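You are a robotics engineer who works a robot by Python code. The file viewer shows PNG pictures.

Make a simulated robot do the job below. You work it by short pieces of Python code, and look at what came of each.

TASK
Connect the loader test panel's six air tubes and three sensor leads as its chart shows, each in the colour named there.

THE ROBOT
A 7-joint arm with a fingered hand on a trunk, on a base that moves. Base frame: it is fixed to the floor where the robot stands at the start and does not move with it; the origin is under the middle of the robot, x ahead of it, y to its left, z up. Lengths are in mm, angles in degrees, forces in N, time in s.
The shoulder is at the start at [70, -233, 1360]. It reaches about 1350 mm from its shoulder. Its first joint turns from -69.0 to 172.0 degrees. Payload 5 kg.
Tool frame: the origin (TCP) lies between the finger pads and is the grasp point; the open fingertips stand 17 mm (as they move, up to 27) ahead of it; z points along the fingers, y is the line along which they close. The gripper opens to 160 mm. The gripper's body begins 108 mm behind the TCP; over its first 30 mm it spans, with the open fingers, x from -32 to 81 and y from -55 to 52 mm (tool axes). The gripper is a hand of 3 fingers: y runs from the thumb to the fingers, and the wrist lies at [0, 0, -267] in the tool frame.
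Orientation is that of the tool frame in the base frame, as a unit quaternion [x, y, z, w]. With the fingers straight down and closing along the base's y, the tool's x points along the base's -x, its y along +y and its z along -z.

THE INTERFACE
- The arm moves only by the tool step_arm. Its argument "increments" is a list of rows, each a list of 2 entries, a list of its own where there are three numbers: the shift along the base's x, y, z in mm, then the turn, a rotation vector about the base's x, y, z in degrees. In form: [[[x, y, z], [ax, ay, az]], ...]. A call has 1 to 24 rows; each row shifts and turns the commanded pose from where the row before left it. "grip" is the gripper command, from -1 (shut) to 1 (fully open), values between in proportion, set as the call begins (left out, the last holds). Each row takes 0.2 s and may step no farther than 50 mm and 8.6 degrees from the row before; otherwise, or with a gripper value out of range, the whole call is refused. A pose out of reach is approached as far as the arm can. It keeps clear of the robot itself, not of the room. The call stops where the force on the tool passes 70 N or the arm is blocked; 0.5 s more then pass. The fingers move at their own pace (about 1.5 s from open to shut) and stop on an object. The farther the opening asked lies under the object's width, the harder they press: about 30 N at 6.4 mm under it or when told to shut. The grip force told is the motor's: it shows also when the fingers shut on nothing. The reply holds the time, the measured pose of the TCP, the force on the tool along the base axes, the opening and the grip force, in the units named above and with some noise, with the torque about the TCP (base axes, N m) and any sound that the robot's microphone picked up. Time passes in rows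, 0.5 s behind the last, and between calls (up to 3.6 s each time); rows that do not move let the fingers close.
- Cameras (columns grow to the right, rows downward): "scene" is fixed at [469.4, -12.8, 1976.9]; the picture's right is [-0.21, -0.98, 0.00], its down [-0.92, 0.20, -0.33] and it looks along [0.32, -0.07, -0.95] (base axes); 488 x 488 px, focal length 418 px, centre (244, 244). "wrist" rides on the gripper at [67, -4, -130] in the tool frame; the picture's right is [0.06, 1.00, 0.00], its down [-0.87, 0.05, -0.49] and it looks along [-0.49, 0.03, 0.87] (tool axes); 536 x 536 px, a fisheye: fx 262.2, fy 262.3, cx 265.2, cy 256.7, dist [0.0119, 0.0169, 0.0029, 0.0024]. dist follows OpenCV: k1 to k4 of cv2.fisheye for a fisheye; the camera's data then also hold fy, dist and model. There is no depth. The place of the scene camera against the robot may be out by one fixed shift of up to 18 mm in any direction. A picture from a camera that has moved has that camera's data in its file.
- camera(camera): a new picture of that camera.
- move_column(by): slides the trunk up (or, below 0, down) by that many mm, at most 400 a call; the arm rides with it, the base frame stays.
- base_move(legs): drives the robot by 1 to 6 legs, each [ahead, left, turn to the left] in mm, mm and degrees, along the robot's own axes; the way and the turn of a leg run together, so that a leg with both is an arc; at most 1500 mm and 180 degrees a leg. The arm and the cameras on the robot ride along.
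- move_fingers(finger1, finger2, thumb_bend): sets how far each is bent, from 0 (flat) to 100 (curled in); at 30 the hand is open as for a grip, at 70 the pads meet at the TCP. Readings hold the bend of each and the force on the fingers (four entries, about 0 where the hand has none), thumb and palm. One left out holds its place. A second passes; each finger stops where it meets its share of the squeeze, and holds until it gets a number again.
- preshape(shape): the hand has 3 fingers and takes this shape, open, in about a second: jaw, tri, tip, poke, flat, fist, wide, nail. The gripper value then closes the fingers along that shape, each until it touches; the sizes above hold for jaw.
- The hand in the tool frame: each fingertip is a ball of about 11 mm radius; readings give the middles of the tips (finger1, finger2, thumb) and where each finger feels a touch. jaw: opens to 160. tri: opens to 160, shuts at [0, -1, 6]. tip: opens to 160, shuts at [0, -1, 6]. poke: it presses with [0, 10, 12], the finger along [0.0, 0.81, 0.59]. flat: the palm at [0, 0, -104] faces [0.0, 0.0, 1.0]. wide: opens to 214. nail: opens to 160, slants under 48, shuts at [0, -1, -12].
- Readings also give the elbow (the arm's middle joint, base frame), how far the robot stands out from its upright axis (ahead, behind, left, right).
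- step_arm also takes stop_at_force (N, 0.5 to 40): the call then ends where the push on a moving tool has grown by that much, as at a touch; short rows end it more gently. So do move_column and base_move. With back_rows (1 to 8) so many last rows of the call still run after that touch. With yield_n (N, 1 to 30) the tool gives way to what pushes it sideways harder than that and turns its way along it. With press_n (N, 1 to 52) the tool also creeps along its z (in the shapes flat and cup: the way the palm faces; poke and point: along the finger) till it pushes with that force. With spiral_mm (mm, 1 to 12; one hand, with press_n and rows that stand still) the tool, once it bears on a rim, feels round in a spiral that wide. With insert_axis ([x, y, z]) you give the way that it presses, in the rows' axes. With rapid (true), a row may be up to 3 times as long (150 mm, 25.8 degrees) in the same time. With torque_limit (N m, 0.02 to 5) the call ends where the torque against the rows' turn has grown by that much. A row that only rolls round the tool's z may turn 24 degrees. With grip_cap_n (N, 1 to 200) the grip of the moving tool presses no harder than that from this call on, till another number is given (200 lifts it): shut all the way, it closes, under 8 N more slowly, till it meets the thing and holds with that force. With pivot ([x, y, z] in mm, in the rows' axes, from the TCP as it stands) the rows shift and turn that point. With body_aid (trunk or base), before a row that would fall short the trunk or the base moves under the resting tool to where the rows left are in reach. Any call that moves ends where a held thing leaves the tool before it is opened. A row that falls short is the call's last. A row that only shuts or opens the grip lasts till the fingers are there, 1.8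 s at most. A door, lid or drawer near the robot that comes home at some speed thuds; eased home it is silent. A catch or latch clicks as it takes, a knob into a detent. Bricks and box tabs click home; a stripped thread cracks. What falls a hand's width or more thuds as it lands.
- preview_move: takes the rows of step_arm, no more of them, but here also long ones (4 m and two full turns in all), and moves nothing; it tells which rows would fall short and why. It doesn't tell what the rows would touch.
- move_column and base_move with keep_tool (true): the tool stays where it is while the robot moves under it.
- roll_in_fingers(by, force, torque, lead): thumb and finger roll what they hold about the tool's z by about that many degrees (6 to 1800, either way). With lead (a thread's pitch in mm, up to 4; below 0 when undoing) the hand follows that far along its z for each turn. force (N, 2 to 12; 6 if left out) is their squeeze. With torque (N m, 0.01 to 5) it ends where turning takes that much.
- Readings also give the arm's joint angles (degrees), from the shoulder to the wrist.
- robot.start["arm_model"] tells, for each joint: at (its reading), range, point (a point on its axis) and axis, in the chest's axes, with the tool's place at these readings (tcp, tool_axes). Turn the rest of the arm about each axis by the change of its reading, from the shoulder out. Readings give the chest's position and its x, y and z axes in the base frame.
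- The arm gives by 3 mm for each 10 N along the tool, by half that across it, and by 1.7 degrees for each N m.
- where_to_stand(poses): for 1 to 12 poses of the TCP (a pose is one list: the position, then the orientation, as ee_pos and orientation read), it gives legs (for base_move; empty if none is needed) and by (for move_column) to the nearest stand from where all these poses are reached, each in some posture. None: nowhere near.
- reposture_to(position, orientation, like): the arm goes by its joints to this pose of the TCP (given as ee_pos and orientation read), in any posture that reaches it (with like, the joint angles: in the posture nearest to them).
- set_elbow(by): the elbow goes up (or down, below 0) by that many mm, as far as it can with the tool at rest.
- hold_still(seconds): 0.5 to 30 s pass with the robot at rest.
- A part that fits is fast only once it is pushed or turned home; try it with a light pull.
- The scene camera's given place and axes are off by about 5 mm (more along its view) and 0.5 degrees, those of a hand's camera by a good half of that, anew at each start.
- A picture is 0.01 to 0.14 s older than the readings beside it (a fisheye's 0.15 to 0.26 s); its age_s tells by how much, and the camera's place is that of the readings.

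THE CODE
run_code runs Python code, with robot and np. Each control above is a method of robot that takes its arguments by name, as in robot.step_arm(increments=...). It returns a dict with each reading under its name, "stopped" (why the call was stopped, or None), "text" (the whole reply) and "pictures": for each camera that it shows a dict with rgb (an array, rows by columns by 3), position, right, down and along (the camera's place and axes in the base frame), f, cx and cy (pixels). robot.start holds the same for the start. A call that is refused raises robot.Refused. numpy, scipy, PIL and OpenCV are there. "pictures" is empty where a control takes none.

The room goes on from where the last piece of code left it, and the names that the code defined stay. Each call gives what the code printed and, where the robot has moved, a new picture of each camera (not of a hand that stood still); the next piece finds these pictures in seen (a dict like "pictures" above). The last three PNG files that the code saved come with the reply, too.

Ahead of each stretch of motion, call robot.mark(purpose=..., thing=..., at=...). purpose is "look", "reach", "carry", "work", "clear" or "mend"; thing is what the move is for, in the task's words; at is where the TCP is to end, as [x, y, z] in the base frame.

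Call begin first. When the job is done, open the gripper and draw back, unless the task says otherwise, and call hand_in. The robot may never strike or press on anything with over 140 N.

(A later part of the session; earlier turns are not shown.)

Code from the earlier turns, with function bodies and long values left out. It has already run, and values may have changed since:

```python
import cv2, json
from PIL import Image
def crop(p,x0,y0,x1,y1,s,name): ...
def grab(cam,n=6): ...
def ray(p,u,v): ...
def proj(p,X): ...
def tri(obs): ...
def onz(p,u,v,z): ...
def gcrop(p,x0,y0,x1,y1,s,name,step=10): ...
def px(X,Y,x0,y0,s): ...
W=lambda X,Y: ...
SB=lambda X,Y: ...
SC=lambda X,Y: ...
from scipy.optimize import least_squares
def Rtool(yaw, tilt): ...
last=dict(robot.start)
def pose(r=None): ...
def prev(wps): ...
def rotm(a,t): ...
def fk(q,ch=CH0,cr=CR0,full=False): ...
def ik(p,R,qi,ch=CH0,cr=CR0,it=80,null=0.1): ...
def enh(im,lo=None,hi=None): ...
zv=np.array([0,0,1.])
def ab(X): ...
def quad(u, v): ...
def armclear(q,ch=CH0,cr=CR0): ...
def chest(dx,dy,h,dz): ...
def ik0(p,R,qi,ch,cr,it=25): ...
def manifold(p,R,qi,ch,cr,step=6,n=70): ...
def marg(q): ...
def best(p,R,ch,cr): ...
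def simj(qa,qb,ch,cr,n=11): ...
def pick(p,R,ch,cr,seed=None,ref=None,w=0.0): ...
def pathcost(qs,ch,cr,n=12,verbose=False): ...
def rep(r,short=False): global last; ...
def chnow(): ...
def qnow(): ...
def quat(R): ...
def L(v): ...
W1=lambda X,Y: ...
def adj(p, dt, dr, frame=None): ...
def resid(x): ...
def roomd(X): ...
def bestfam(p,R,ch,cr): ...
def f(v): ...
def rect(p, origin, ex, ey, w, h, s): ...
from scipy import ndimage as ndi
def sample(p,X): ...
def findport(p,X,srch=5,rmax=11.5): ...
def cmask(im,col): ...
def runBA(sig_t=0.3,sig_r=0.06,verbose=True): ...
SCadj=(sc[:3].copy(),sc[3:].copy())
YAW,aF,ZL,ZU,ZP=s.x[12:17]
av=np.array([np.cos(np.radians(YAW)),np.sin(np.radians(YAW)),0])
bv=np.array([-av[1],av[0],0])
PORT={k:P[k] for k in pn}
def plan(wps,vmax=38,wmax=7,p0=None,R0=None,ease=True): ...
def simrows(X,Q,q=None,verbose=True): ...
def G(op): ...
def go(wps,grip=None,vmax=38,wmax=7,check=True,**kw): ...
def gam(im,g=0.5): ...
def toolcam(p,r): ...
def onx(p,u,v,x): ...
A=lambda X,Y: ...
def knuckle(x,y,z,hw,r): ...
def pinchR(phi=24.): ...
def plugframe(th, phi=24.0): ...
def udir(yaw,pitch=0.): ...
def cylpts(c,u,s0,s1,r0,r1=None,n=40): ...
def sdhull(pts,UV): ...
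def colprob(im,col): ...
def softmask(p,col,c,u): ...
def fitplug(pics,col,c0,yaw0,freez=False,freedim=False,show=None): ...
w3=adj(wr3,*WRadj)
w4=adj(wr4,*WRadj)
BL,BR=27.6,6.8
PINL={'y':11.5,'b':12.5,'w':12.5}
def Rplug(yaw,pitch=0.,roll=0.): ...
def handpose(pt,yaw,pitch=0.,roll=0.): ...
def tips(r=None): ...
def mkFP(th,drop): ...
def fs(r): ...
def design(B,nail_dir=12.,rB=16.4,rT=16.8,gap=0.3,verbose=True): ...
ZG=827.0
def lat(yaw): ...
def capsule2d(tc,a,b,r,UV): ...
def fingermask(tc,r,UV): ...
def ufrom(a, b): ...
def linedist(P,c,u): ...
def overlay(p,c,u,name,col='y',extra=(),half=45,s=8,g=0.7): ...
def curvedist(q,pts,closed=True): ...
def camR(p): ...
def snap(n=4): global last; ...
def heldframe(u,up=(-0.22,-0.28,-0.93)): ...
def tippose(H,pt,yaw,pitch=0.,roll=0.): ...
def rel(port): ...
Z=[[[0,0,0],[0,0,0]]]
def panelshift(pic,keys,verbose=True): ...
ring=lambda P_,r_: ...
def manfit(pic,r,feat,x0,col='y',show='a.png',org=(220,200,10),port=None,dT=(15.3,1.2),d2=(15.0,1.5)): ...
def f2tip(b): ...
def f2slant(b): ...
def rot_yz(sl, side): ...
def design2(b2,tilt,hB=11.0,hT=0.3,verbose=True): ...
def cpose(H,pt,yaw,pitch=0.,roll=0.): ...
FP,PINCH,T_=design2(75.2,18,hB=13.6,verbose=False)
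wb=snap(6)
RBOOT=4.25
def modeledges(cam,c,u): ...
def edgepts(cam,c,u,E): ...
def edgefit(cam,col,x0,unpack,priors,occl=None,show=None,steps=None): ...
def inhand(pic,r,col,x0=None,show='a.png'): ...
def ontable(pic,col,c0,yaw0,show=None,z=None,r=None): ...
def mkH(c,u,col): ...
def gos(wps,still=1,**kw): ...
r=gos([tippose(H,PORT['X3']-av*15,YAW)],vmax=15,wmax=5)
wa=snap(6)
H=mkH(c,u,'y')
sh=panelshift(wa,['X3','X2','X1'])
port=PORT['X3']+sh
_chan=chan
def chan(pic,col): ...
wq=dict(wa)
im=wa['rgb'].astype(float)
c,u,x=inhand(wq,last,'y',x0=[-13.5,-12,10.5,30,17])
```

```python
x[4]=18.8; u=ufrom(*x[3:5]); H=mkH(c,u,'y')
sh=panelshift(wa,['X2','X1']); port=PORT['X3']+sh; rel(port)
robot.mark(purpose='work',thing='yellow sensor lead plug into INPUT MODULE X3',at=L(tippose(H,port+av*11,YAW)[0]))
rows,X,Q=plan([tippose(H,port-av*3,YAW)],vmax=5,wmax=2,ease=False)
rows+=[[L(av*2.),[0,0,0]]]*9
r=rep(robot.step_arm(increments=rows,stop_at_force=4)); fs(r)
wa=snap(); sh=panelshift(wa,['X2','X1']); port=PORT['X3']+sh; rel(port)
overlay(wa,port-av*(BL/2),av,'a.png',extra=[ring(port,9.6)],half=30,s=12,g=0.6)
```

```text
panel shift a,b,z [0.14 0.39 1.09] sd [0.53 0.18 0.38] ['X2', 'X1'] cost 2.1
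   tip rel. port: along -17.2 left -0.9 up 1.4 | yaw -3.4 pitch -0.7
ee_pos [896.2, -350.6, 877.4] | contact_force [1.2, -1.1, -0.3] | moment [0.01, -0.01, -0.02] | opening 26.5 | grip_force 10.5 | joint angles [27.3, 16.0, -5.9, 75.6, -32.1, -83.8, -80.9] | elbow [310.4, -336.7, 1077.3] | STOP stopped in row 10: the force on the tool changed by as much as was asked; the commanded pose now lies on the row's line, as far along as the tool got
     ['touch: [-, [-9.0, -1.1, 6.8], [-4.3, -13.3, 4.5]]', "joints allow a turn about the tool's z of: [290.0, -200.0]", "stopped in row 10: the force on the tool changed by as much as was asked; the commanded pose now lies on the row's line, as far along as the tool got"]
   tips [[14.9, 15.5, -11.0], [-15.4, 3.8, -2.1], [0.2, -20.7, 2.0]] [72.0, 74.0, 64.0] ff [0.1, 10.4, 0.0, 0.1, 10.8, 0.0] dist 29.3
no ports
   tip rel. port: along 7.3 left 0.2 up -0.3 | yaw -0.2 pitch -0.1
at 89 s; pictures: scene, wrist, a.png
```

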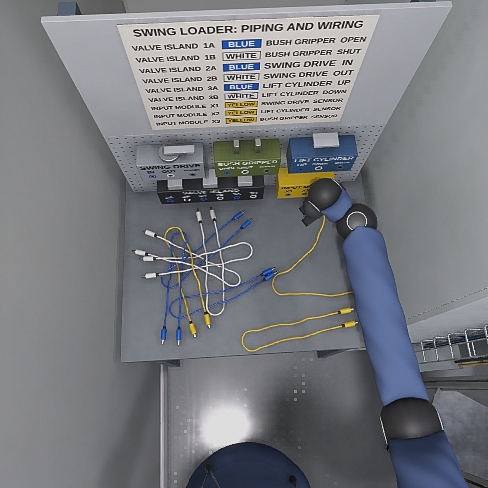

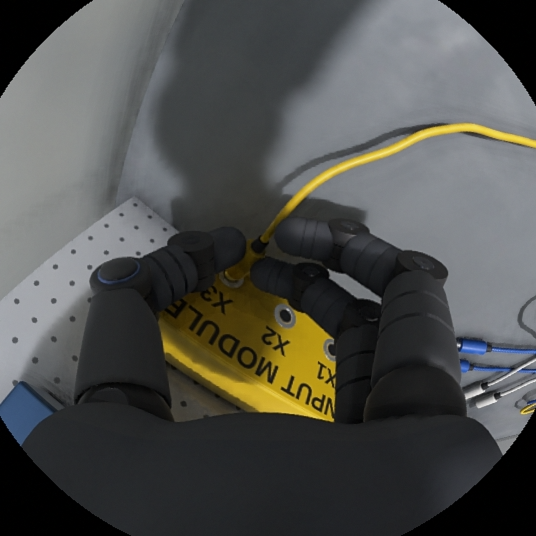

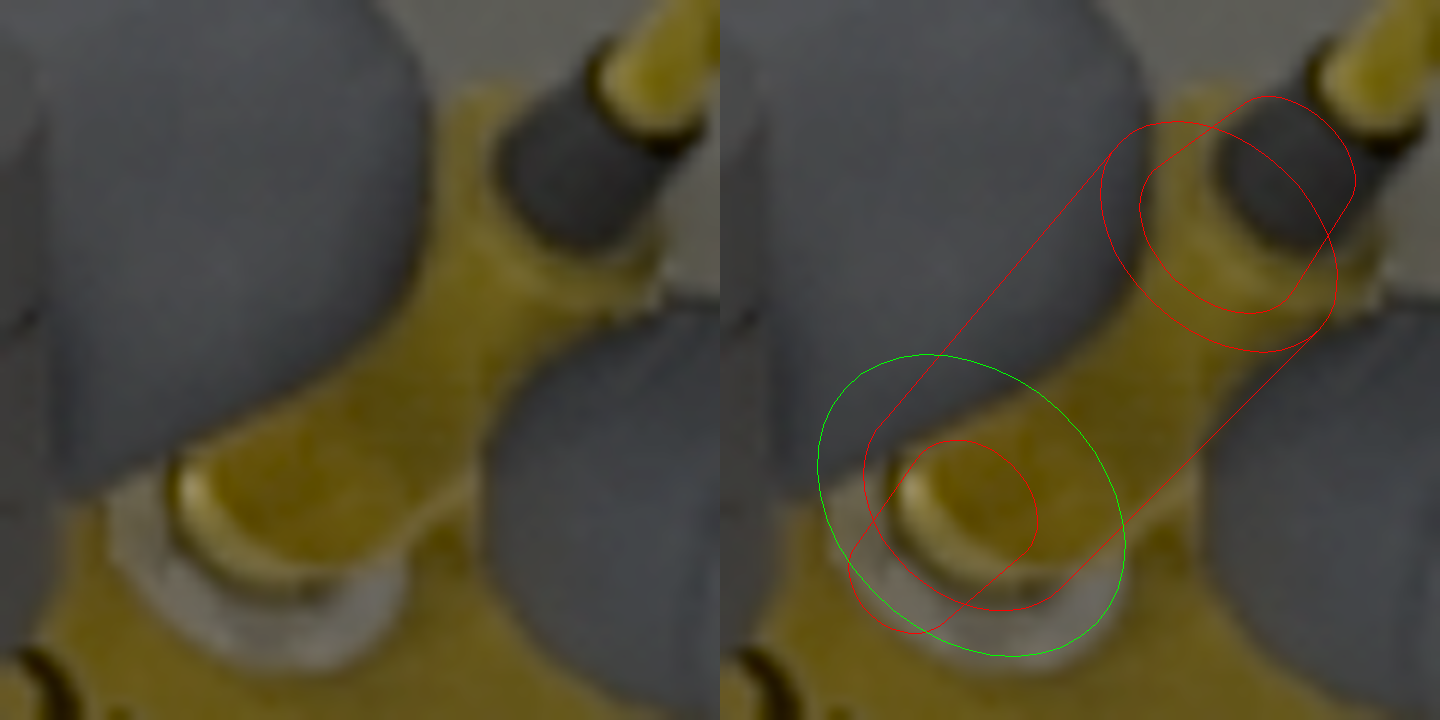

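```python
p_before=pose()[0]
r=rep(robot.step_arm(increments=Z*7,press_n=13,insert_axis=L(av))); fs(r)
wa=snap(); sh=panelshift(wa,['X2','X1']); port=PORT['X3']+sh; rel(port)
overlay(wa,port-av*(BL/2),av,'a.png',extra=[ring(port,9.6)],half=30,s=12,g=0.6)
```

```text
ee_pos [900.6, -351.4, 875.9] | contact_force [-2.6, -0.2, 0.5] | moment [0.04, 0.02, -0.05] | opening 28.3 | grip_force 10.2 | joint angles [28.0, 16.1, -6.3, 74.5, -31.9, -83.5, -80.9] | elbow [318.9, -335.4, 1080.9]  
     ['mean force: [-6.68, 0.2, 0.18]', 'touch: [-, [-9.2, -1.5, 7.9], [-4.5, -14.3, 4.3]]', "joints allow a turn about the tool's z of: [290.0, -200.0]"]
   tips [[14.9, 15.5, -11.0], [-15.4, 3.8, -2.1], [-0.3, -22.2, 3.3]] [72.0, 74.0, 64.0] ff [0.0, 9.4, 0.0, 0.0, 10.0, 0.1] dist 30.5
no ports
   tip rel. port: along 11.6 left -0.4 up -1.6 | yaw -0.1 pitch -0.3
at 91 s; pictures: scene, wrist, a.png
```

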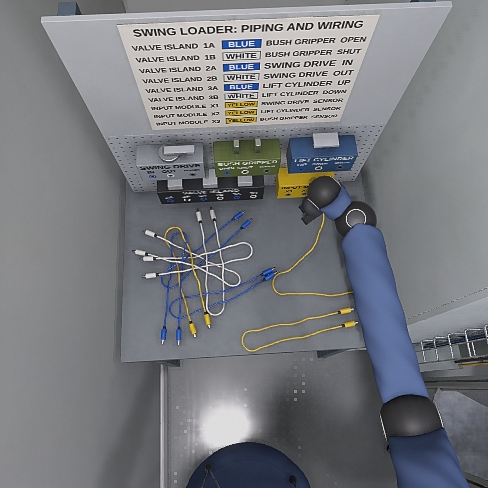

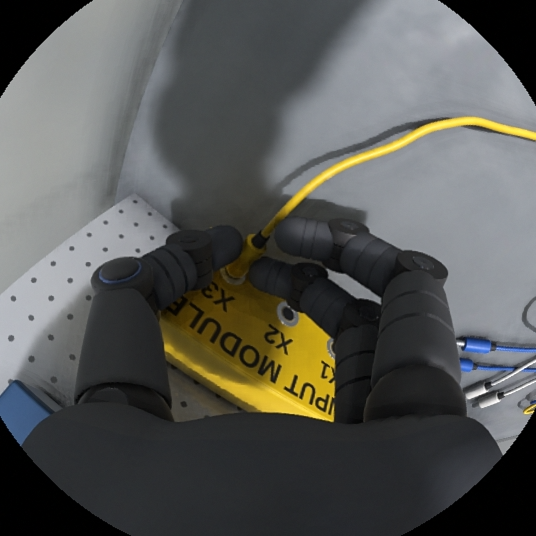

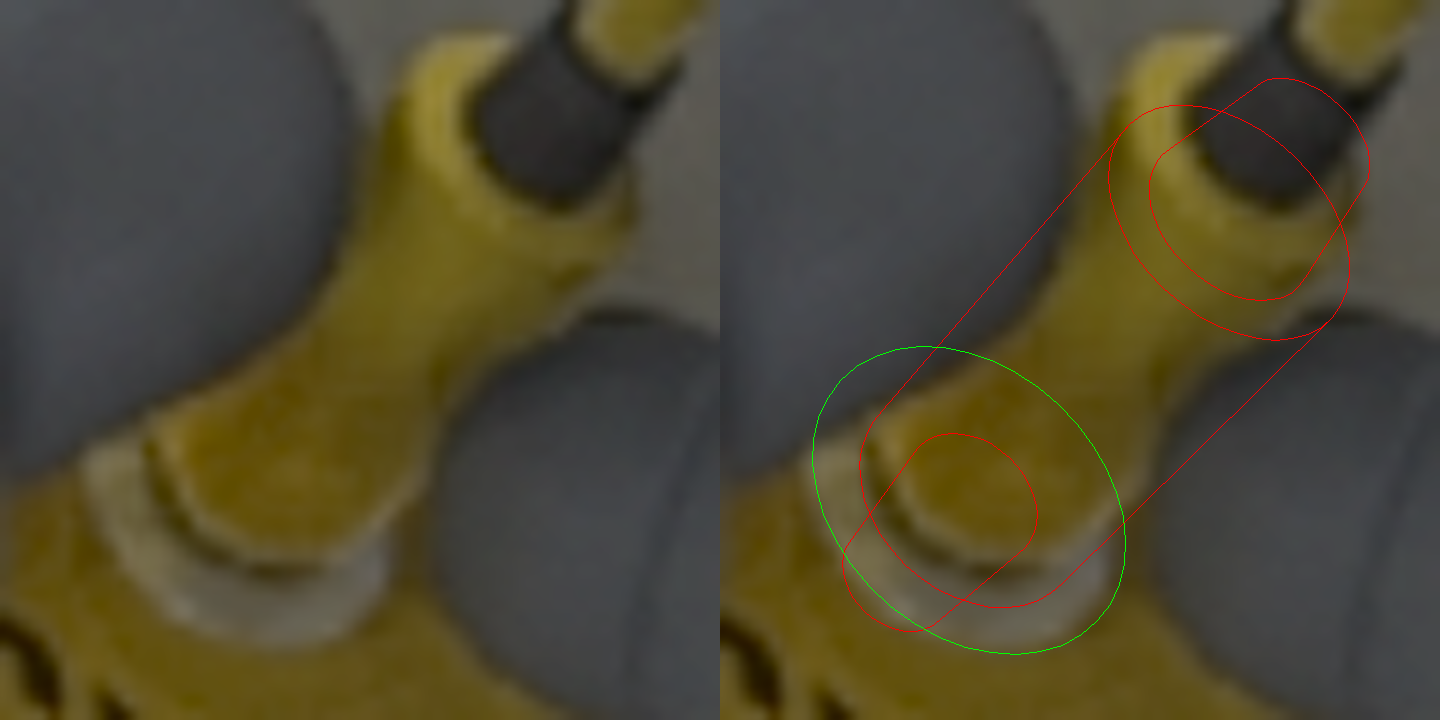

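```python
r=rep(robot.hold_still(seconds=0.5)); fs(r)
wa=snap(6)
uvX2=findport(wa,PORT['X2'],4,rmax=7); print(uvX2)
port=PORT['X3']+bv*uvX2[1][0]+zv*uvX2[1][1]; rel(port)
overlay(wa,port-av*(BL/2),av,'a.png',extra=[ring(port,9.6)],half=30,s=12,g=0.6)
```

```text
ee_pos [900.9, -351.7, 875.6] | contact_force [-3.0, 1.0, -1.6] | moment [0.1, 0.04, -0.03] | opening 27.2 | grip_force 9.5 | joint angles [28.1, 16.1, -6.2, 74.4, -32.0, -83.5, -80.9] | elbow [316.2, -336.0, 1081.6]  
     ['mean force: [-2.48, 0.6, -0.84]', 'touch: [-, [-8.9, -1.6, 6.9], [-4.2, -13.4, 3.6]]']
   tips [[14.9, 15.5, -11.0], [-15.4, 3.8, -2.1], [0.0, -21.0, 1.6]] [72.0, 74.0, 63.0] ff [0.1, 9.8, 0.1, 0.0, 9.1, 0.0] dist 29.4
(array([288.44, 313.24]), array([-1.  , -0.38]), np.float32(0.0785223))
   tip rel. port: along 12.0 left 0.4 up -1.5 | yaw -0.1 pitch -0.3
at 91 s; pictures: scene, wrist, a.png
```

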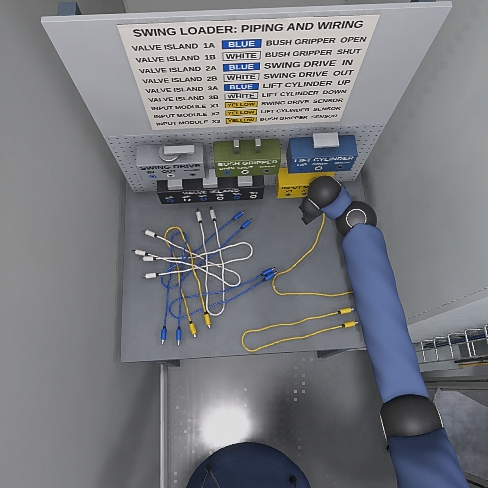

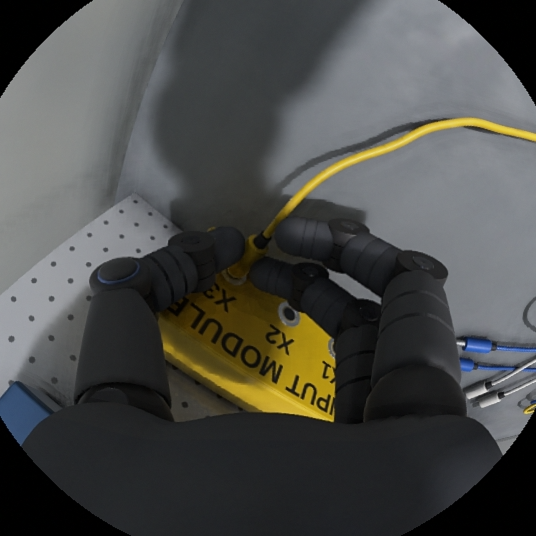

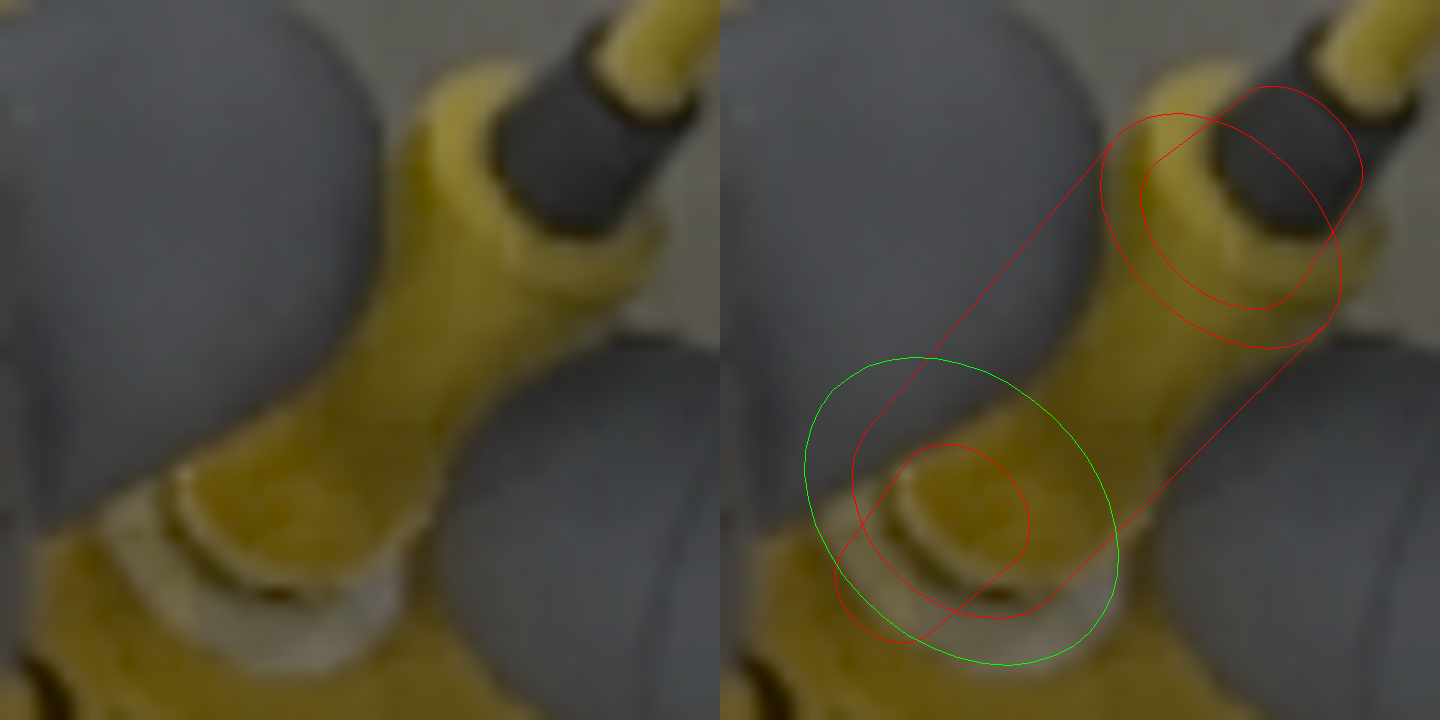

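```python
import inspect
names=[k for k,v in globals().items() if callable(v) and getattr(v,'__module__',None) in (None,'__main__',__name__) ]
wa=snap(4); sc=adj(grab('scene',4),*SCadj)
Image.fromarray(cv2.resize(gam(wa['rgb'],0.7),None,fx=2,fy=2,interpolation=cv2.INTER_CUBIC)).save('w.png')
Image.fromarray(cv2.resize(sc['rgb'],None,fx=2,fy=2,interpolation=cv2.INTER_CUBIC)).save('s.png')
port=PORT['X3']
overlay(wa,port-av*BL/2,av,'a.png','y',extra=[ring(port,9.6)])
print(pose())
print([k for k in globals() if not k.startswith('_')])
```

```text
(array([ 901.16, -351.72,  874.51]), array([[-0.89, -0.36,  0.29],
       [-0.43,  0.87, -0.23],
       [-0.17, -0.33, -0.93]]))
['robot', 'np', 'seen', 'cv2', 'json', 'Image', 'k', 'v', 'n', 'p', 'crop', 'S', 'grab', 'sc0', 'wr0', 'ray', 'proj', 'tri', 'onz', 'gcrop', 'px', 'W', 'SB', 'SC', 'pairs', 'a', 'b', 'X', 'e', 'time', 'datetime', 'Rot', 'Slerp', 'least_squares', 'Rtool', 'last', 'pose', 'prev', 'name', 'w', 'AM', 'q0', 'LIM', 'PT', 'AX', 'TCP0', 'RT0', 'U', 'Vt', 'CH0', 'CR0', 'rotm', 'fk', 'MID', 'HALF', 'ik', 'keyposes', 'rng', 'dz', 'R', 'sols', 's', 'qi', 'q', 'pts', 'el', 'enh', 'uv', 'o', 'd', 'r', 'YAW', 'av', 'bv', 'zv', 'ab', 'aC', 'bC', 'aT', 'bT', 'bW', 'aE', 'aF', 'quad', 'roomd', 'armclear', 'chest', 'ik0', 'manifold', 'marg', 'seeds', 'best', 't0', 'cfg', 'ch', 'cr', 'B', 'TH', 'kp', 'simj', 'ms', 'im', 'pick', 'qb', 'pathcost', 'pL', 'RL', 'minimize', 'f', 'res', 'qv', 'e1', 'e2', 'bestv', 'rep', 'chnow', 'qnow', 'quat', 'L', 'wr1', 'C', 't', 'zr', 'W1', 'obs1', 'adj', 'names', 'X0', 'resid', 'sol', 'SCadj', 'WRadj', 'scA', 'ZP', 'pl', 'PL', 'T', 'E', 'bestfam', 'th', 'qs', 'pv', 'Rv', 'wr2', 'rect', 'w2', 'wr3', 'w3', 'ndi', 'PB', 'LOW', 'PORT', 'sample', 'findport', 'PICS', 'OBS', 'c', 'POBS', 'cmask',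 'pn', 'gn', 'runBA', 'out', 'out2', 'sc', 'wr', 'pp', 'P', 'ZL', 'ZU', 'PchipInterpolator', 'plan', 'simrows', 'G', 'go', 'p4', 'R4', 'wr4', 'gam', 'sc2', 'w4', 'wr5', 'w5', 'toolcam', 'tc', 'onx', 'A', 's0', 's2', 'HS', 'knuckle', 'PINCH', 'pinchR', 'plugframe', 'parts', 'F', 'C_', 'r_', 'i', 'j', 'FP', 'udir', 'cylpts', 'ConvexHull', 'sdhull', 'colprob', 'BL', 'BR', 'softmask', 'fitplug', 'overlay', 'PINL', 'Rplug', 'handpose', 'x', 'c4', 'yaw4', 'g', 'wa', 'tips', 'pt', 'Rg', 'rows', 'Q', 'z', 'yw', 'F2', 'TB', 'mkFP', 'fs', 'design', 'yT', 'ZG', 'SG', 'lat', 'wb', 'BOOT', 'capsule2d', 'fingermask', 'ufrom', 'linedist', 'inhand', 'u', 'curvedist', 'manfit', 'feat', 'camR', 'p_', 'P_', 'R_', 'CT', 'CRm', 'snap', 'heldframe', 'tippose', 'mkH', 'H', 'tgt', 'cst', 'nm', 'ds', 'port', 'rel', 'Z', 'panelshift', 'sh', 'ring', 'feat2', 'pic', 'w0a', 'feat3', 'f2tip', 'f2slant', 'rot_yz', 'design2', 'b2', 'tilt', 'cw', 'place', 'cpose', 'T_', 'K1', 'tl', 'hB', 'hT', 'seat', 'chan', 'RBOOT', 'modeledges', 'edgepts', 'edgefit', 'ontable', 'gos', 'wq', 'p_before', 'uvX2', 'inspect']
at 91 s; pictures: w.png, s.png, a.png
```

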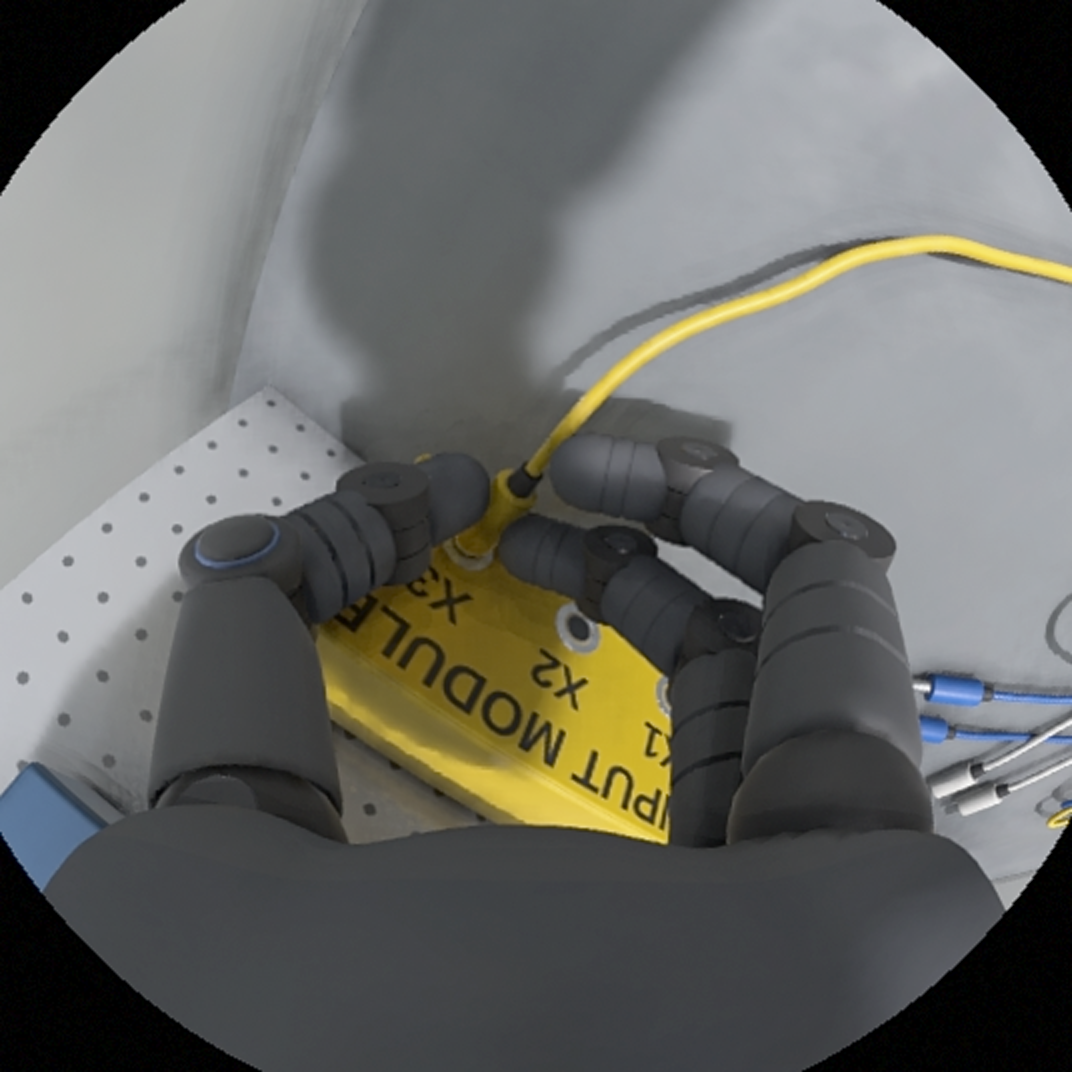

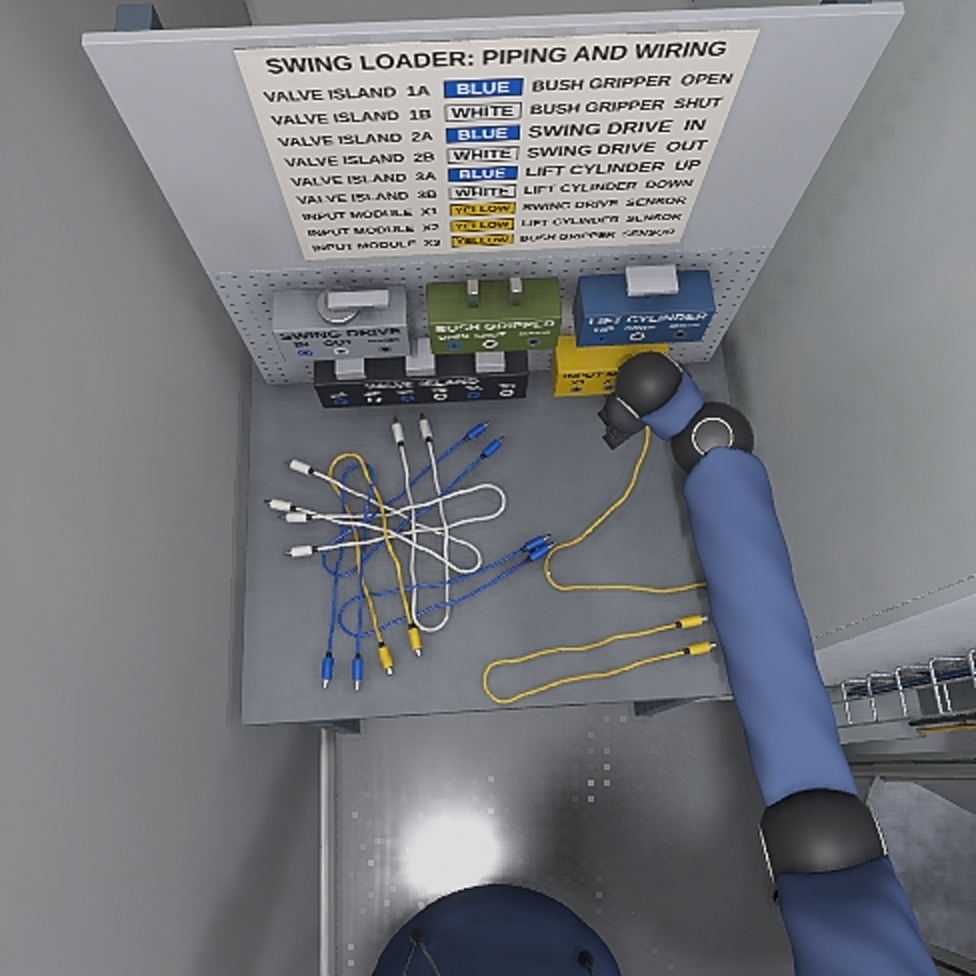

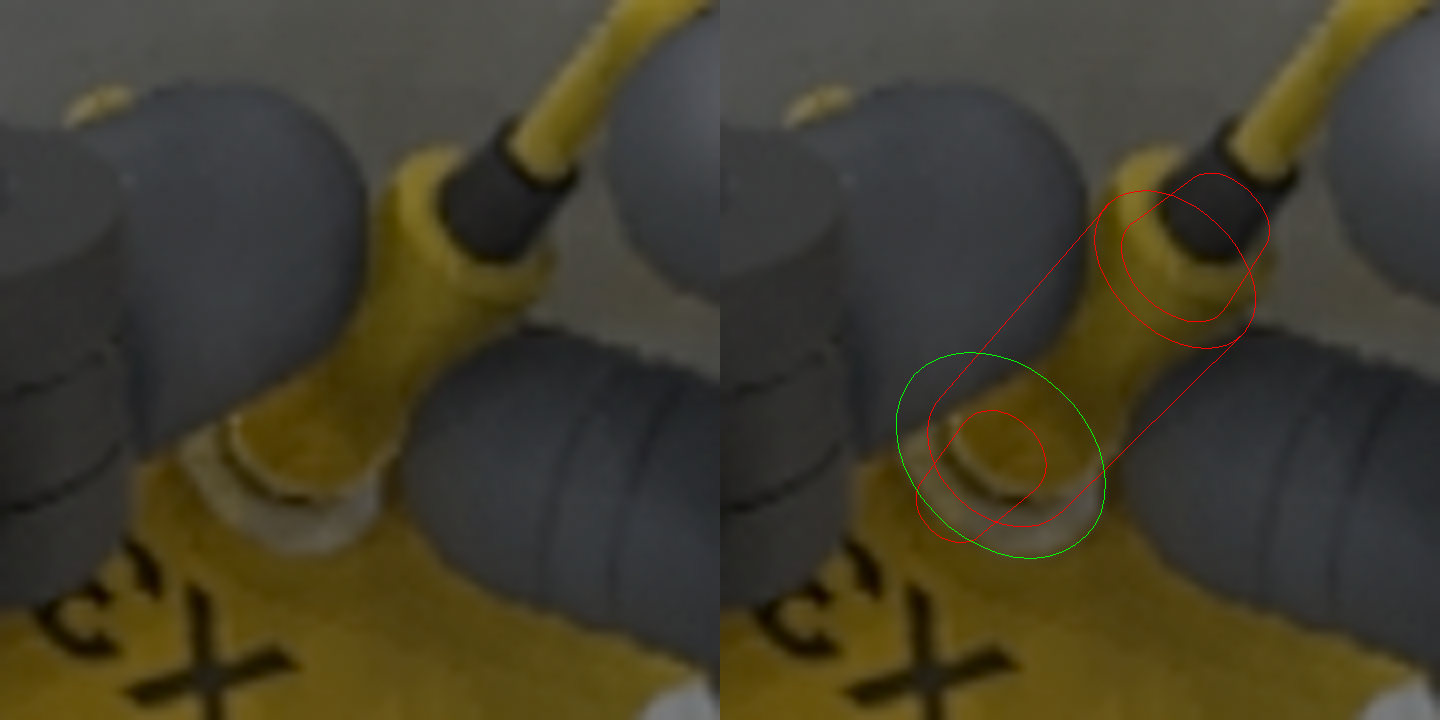

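```python
robot.mark(purpose='work',thing='yellow sensor lead plug into INPUT MODULE X3',at=L(pose()[0]+av*4))
r=rep(robot.move_fingers(thumb_bend=67,finger2=80)); fs(r)
wa=snap(4); overlay(wa,port-av*(BL/2+4),av,'a.png','y',extra=[ring(port,9.6)])
```

```text
ee_pos [901.4, -352.2, 878.4] | contact_force [-1.5, -3.4, 3.0] | moment [0.03, -0.06, -0.06] | opening 24.6 | grip_force 20.2 | joint angles [28.1, 16.2, -6.3, 74.5, -31.8, -83.5, -80.8] | elbow [317.8, -337.2, 1082.0]  
     ['mean force: [-2.36, -1.95, 1.38]', 'touch: [-, [-8.8, 3.0, 10.4], [-3.9, -8.8, 7.0]]']
   tips [[14.9, 15.5, -11.0], [-14.6, 6.7, 1.1], [-0.9, -16.1, 6.9]] [72.0, 72.0, 69.0] ff [0.0, 18.1, 0.0, 0.0, 22.9, 0.1] dist 27.2
at 92 s; pictures: scene, wrist, a.png
```

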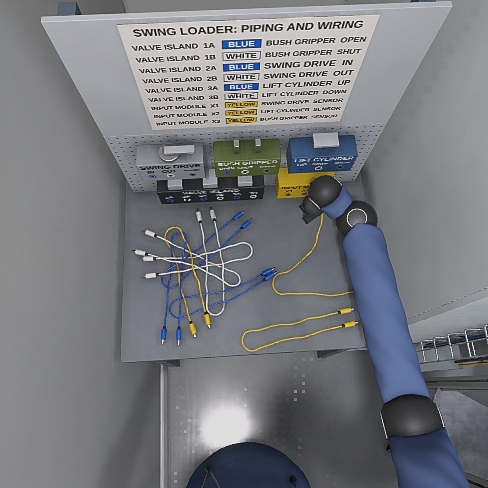

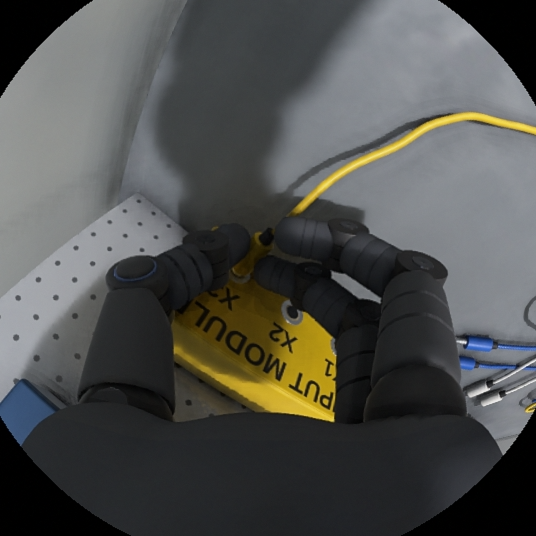

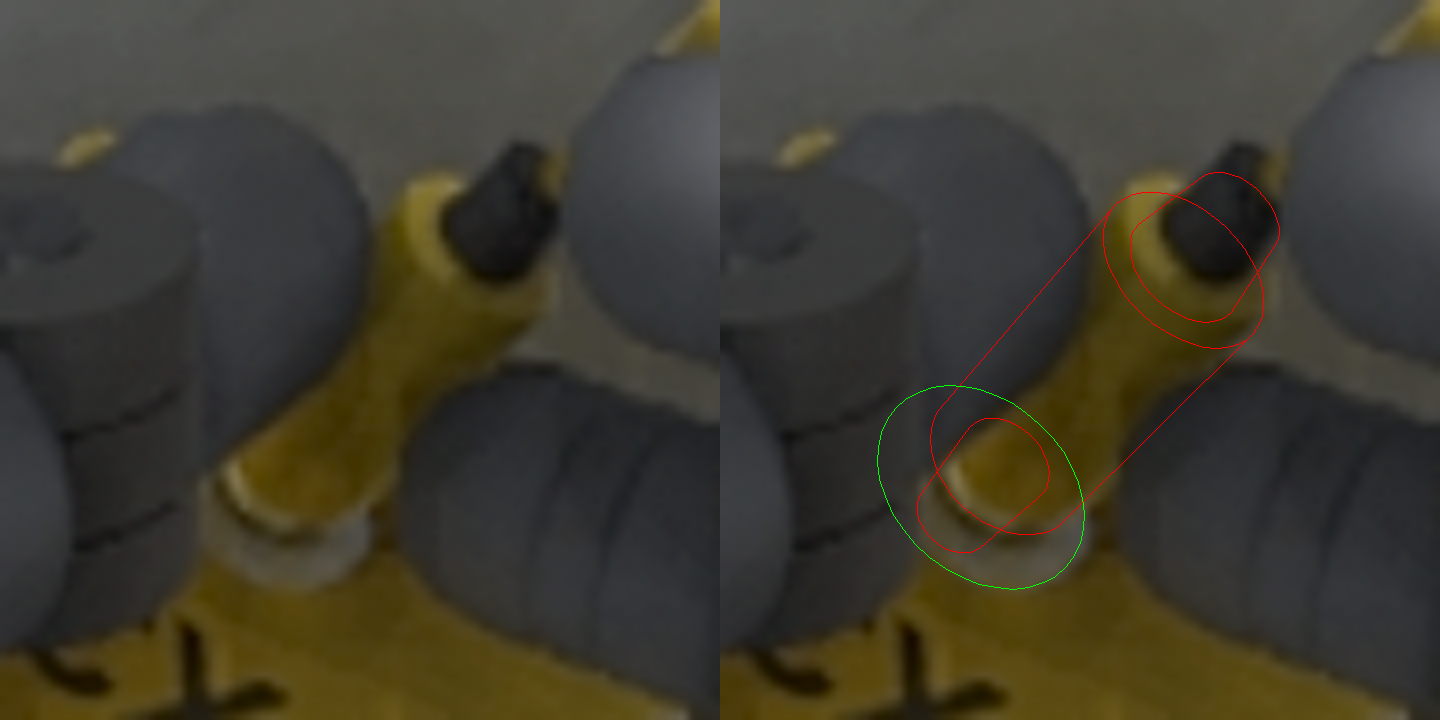

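```python
p_before=pose()[0]
r=rep(robot.step_arm(increments=Z*6,press_n=16,insert_axis=L(av))); fs(r)
wa=snap(4); d=pose()[0]-p_before; print('moved a,b,z',d@av,d@bv,d[2])
overlay(wa,port-av*(BL/2),av,'a.png','y',extra=[ring(port,9.6)])
```

```text
ee_pos [902.7, -354.3, 877.6] | contact_force [-17.6, -5.3, 4.2] | moment [0.0, -0.01, -0.1] | opening 22.5 | grip_force 22.0 | joint angles [28.7, 16.2, -6.6, 73.5, -31.8, -83.4, -80.9] | elbow [322.4, -337.4, 1079.4]  
     ['mean force: [-13.24, -4.78, 3.42]', 'touch: [-, [-10.2, 4.3, 8.7], [-4.7, -8.3, 7.1]]', "joints allow a turn about the tool's z of: [300.0, -200.0]"]
   tips [[14.9, 15.5, -11.0], [-15.0, 8.5, 0.7], [0.1, -14.7, 4.9]] [72.0, 72.0, 69.0] ff [0.0, 18.7, 0.0, 0.0, 26.1, 0.1] dist 28.0
moved a,b,z 2.21551652055302 -1.8996149680050147 -0.43778341746030947
at 94 s; pictures: scene, wrist, a.png
```

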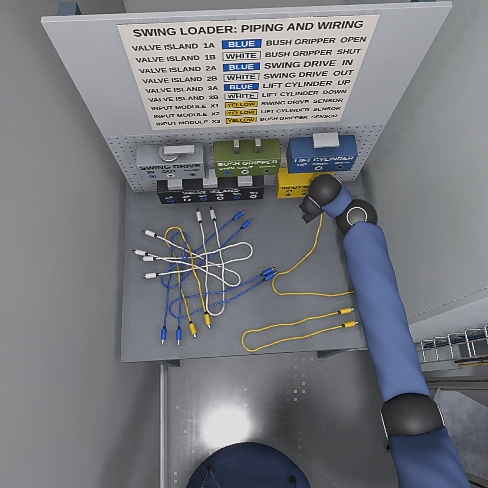

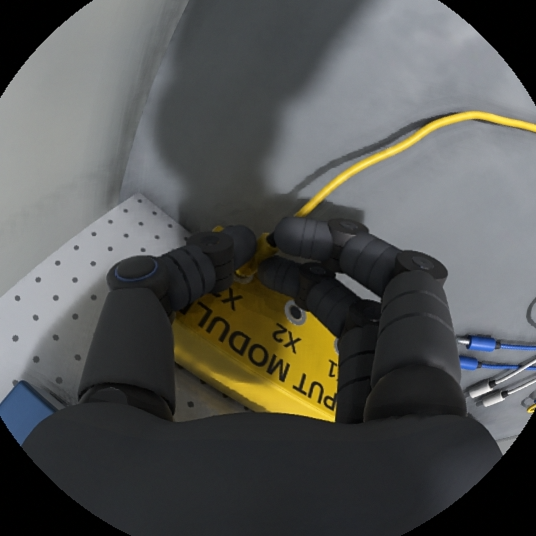

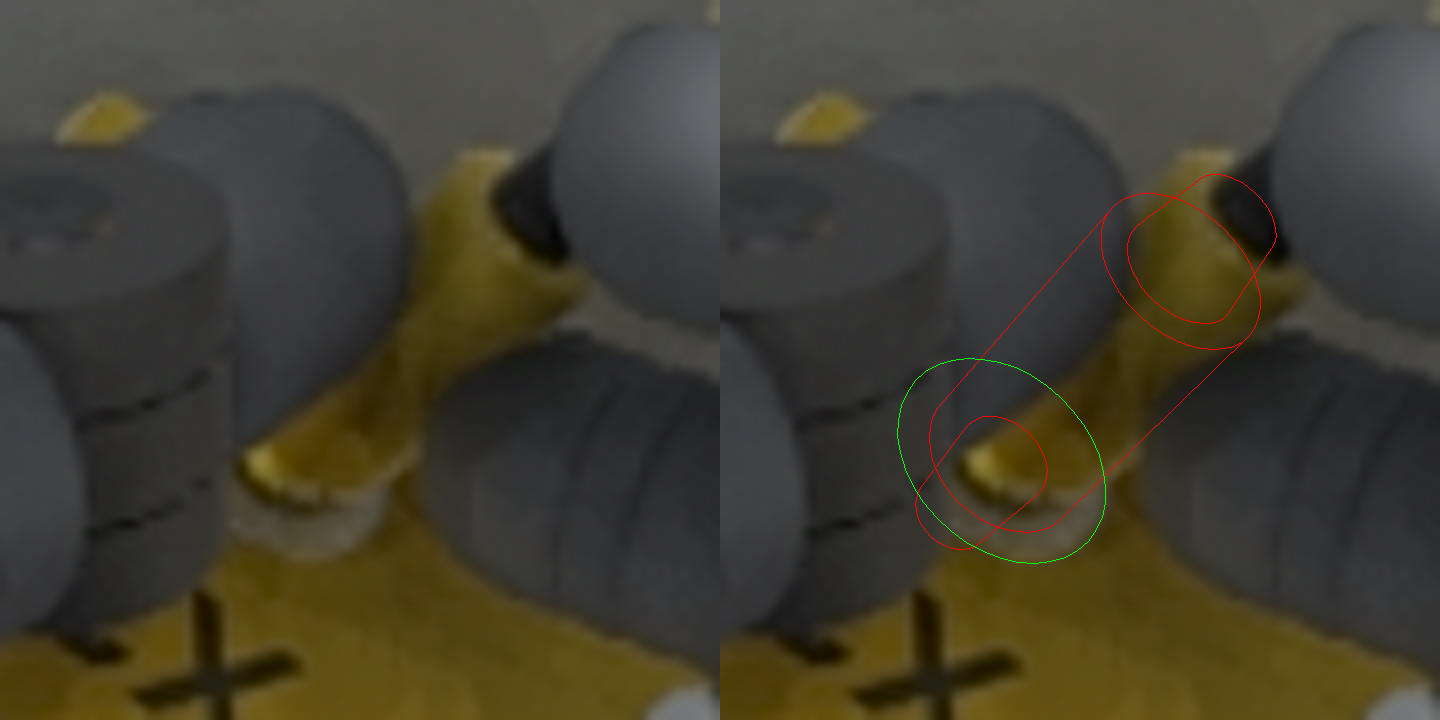

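```python
wa=snap(8)
gcrop(gam(wa['rgb'],0.5),210,215,300,305,11,'a.png')
p,R=pose(); T3=tips()
for nm_,t in zip(['f1','f2','th'],T3): print(nm_,[(t-port)@av,(t-port)@bv,(t-port)[2]])
for t in last['touch'][1:]:
    w_=p+R@np.array(t)-port; print('touch',w_@av,w_@bv,w_[2])
print(panelshift(wa,['X2','X1']))
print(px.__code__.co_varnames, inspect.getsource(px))
```

```text
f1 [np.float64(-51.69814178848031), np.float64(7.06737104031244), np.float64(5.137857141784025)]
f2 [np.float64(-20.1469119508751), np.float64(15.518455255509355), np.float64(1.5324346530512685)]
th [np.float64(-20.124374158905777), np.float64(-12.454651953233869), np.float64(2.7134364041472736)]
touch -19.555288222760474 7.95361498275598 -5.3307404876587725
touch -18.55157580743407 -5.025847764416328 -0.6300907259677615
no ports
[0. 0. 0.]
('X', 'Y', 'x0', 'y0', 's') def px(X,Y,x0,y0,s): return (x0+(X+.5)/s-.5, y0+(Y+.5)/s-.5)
at 94 s; pictures: a.png
```

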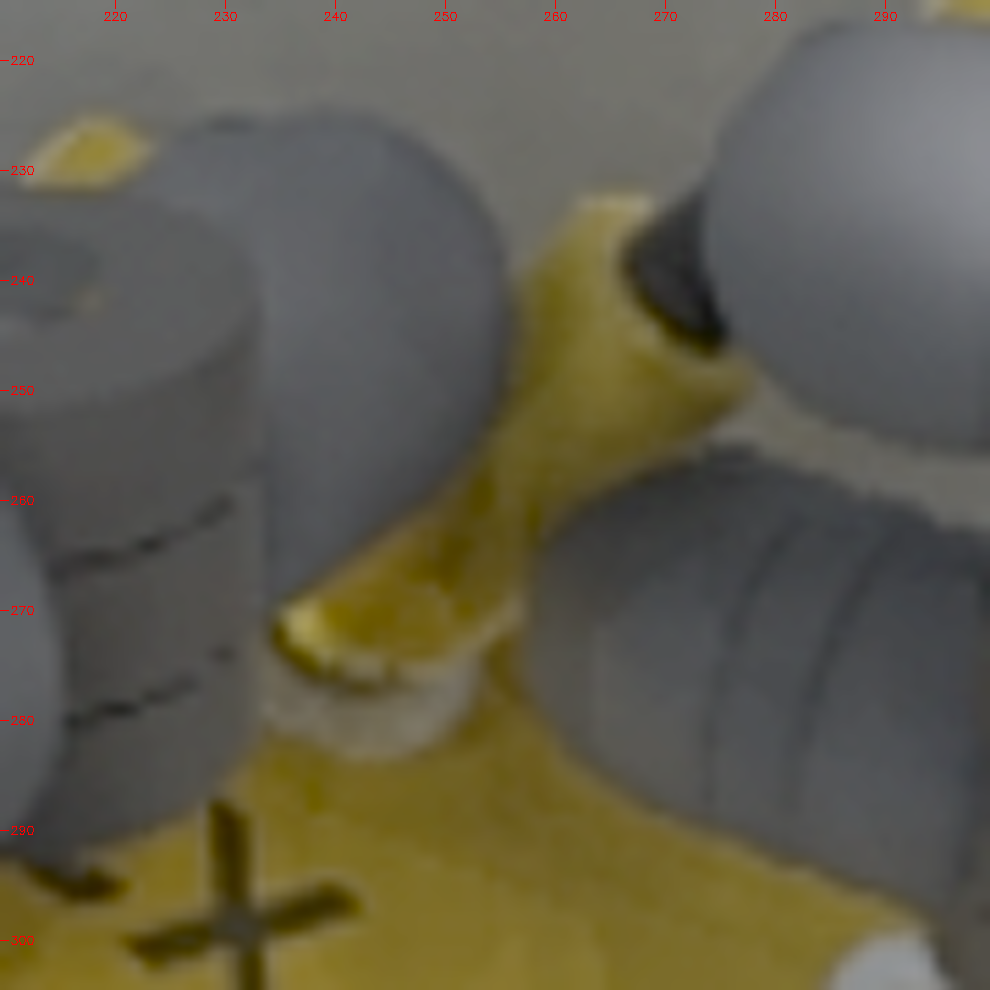

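```python
def Fab(r=None):
    r=r or last; f=np.array(r.get('mean force',r['contact_force']),float); g=np.array(r['contact_force'],float)
    print('   F mean a,b,z',np.array([f@av,f@bv,f[2]]).round(1),'now',np.array([g@av,g@bv,g[2]]).round(1)); return np.array([f@av,f@bv,f[2]])
def tiprel(port):
    p,R=pose(); T3=tips(); o=''
    for nm_,t in zip(['f2','th'],T3[1:]): o+=' %s %s'%(nm_,np.array([(t-port)@av,(t-port)@bv,(t-port)[2]]).round(1))
    for t in last['touch'][1:]:
        if not isinstance(t,str) and t is not None:
            w_=p+R@np.array(t)-port; o+=' touch %s'%np.array([w_@av,w_@bv,w_[2]]).round(1)
    print('  ',o)
p_before=pose()[0]
rows=[[L(-bv*1.0+zv*0.7),[0,0,0]]]*3+Z*3
r=rep(robot.step_arm(increments=rows,press_n=14,insert_axis=L(av))); fs(r); Fab(r)
wa=snap(4); d=pose()[0]-p_before; print('moved a,b,z',d@av,d@bv,d[2]); tiprel(port)
overlay(wa,port-av*(BL/2),av,'a.png','y',extra=[ring(port,9.6)])
```

```text
ee_pos [903.6, -355.7, 878.6] | contact_force [-10.9, -1.2, 1.4] | moment [0.04, 0.03, -0.02] | opening 21.4 | grip_force 21.7 | joint angles [28.6, 16.2, -6.2, 73.6, -32.2, -83.4, -81.0] | elbow [322.4, -337.4, 1079.4]  
     ['mean force: [-13.42, -1.41, 1.41]', 'touch: [-, [-10.0, 4.7, 7.9], [-5.5, -6.1, 7.4]]', "joints allow a turn about the tool's z of: [300.0, -200.0]"]
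   tips [[14.9, 15.5, -11.0], [-14.5, 9.9, 1.0], [-1.0, -13.6, 4.9]] [72.0, 72.0, 69.0] ff [0.0, 21.7, 0.0, 0.0, 21.8, 0.0] dist 27.4
   F mean a,b,z [-13.1  -3.4   1.4] now [-10.6  -2.8   1.4]
moved a,b,z -0.09458779583609146 -0.220003569448368 1.789793459225507
    f2 [-21.3  16.2   2.5] th [-19.8 -11.1   4.3] touch [-20.3   8.2  -3. ] touch [-18.9  -3.    0.3]
at 95 s; pictures: scene, wrist, a.png
```

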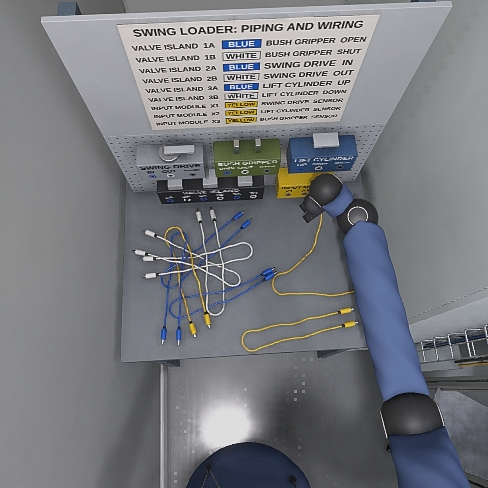

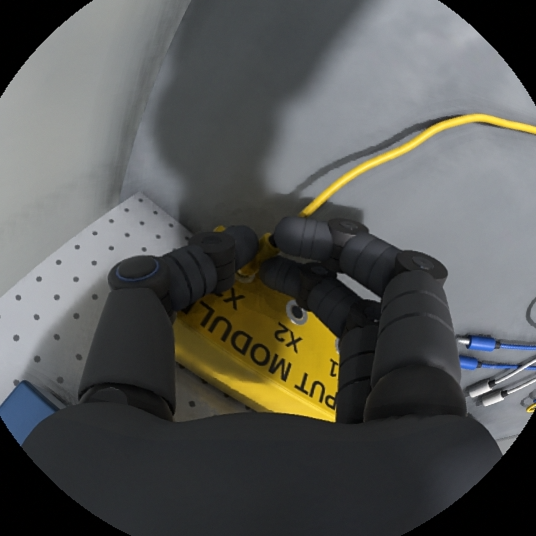

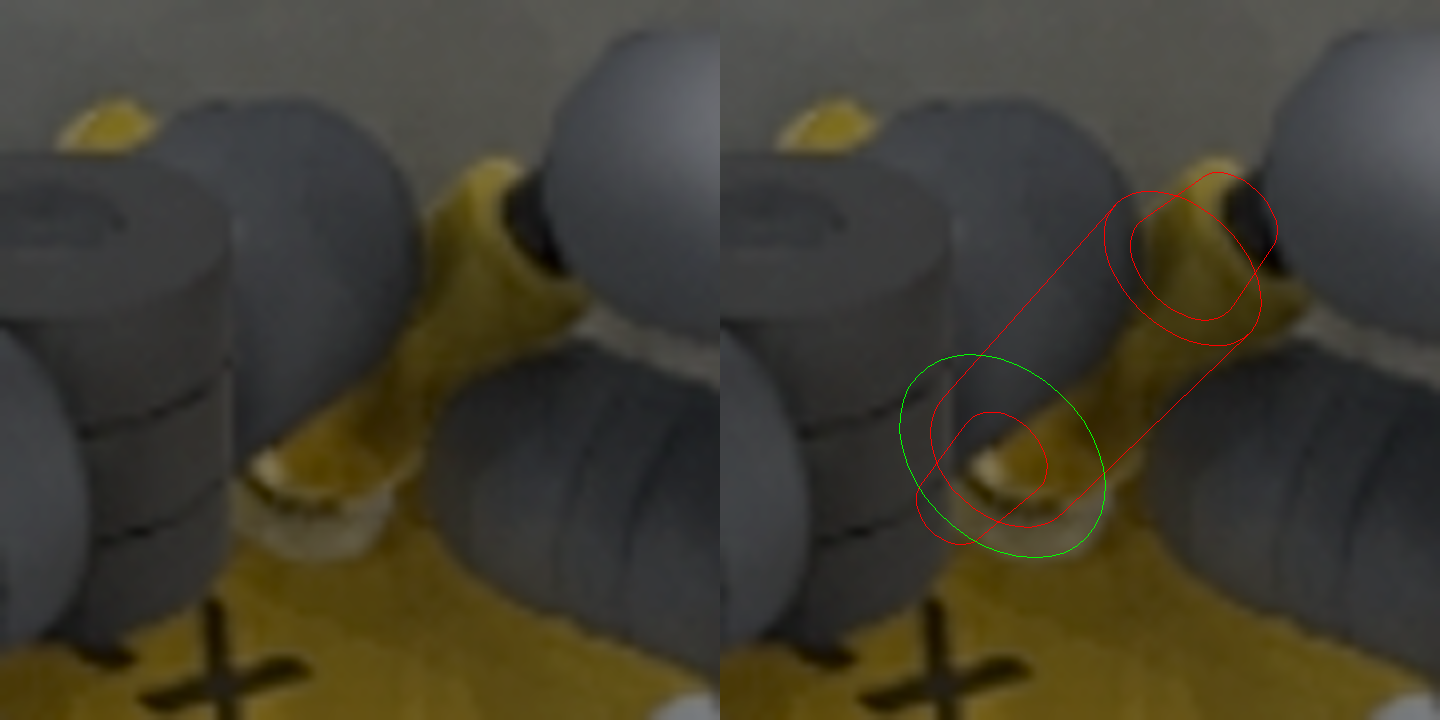

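```python
p_before=pose()[0]
rows=[[L(-bv*1.0+zv*0.25),[0,0,0]]]*4+Z*3
r=rep(robot.step_arm(increments=rows,press_n=14,insert_axis=L(av))); fs(r); Fab(r)
wa=snap(4); d=pose()[0]-p_before; print('moved a,b,z',d@av,d@bv,d[2]); tiprel(port)
overlay(wa,port-av*(BL/2),av,'a.png','y',extra=[ring(port,9.6)])
```

```text
ee_pos [905.3, -358.4, 879.8] | contact_force [-11.9, 3.9, 0.8] | moment [0.04, 0.04, 0.07] | opening 20.3 | grip_force 19.1 | joint angles [28.7, 16.2, -5.8, 73.5, -32.6, -83.2, -81.3] | elbow [321.4, -335.9, 1083.2]  
     ['mean force: [-11.86, 3.84, 0.71]', 'touch: [-, [-10.0, 5.7, 7.5], [-3.9, -5.8, 7.1]]', "joints allow a turn about the tool's z of: [300.0, -200.0]"]
   tips [[14.9, 15.5, -11.0], [-14.7, 11.2, 1.1], [0.2, -12.0, 4.6]] [72.0, 71.0, 69.0] ff [0.0, 22.2, 0.0, 0.0, 16.4, 0.0] dist 27.8
   F mean a,b,z [-12.3   2.1   0.7] now [-12.3   2.1   0.8]
moved a,b,z 3.559368662374617 -3.0887056249112175 0.06964082231615976
    f2 [-18.2  14.2   2.1] th [-18.  -13.5   3.9] touch [-17.4   6.   -2.8] touch [-16.9  -6.6   0.3]
at 97 s; pictures: scene, wrist, a.png
```

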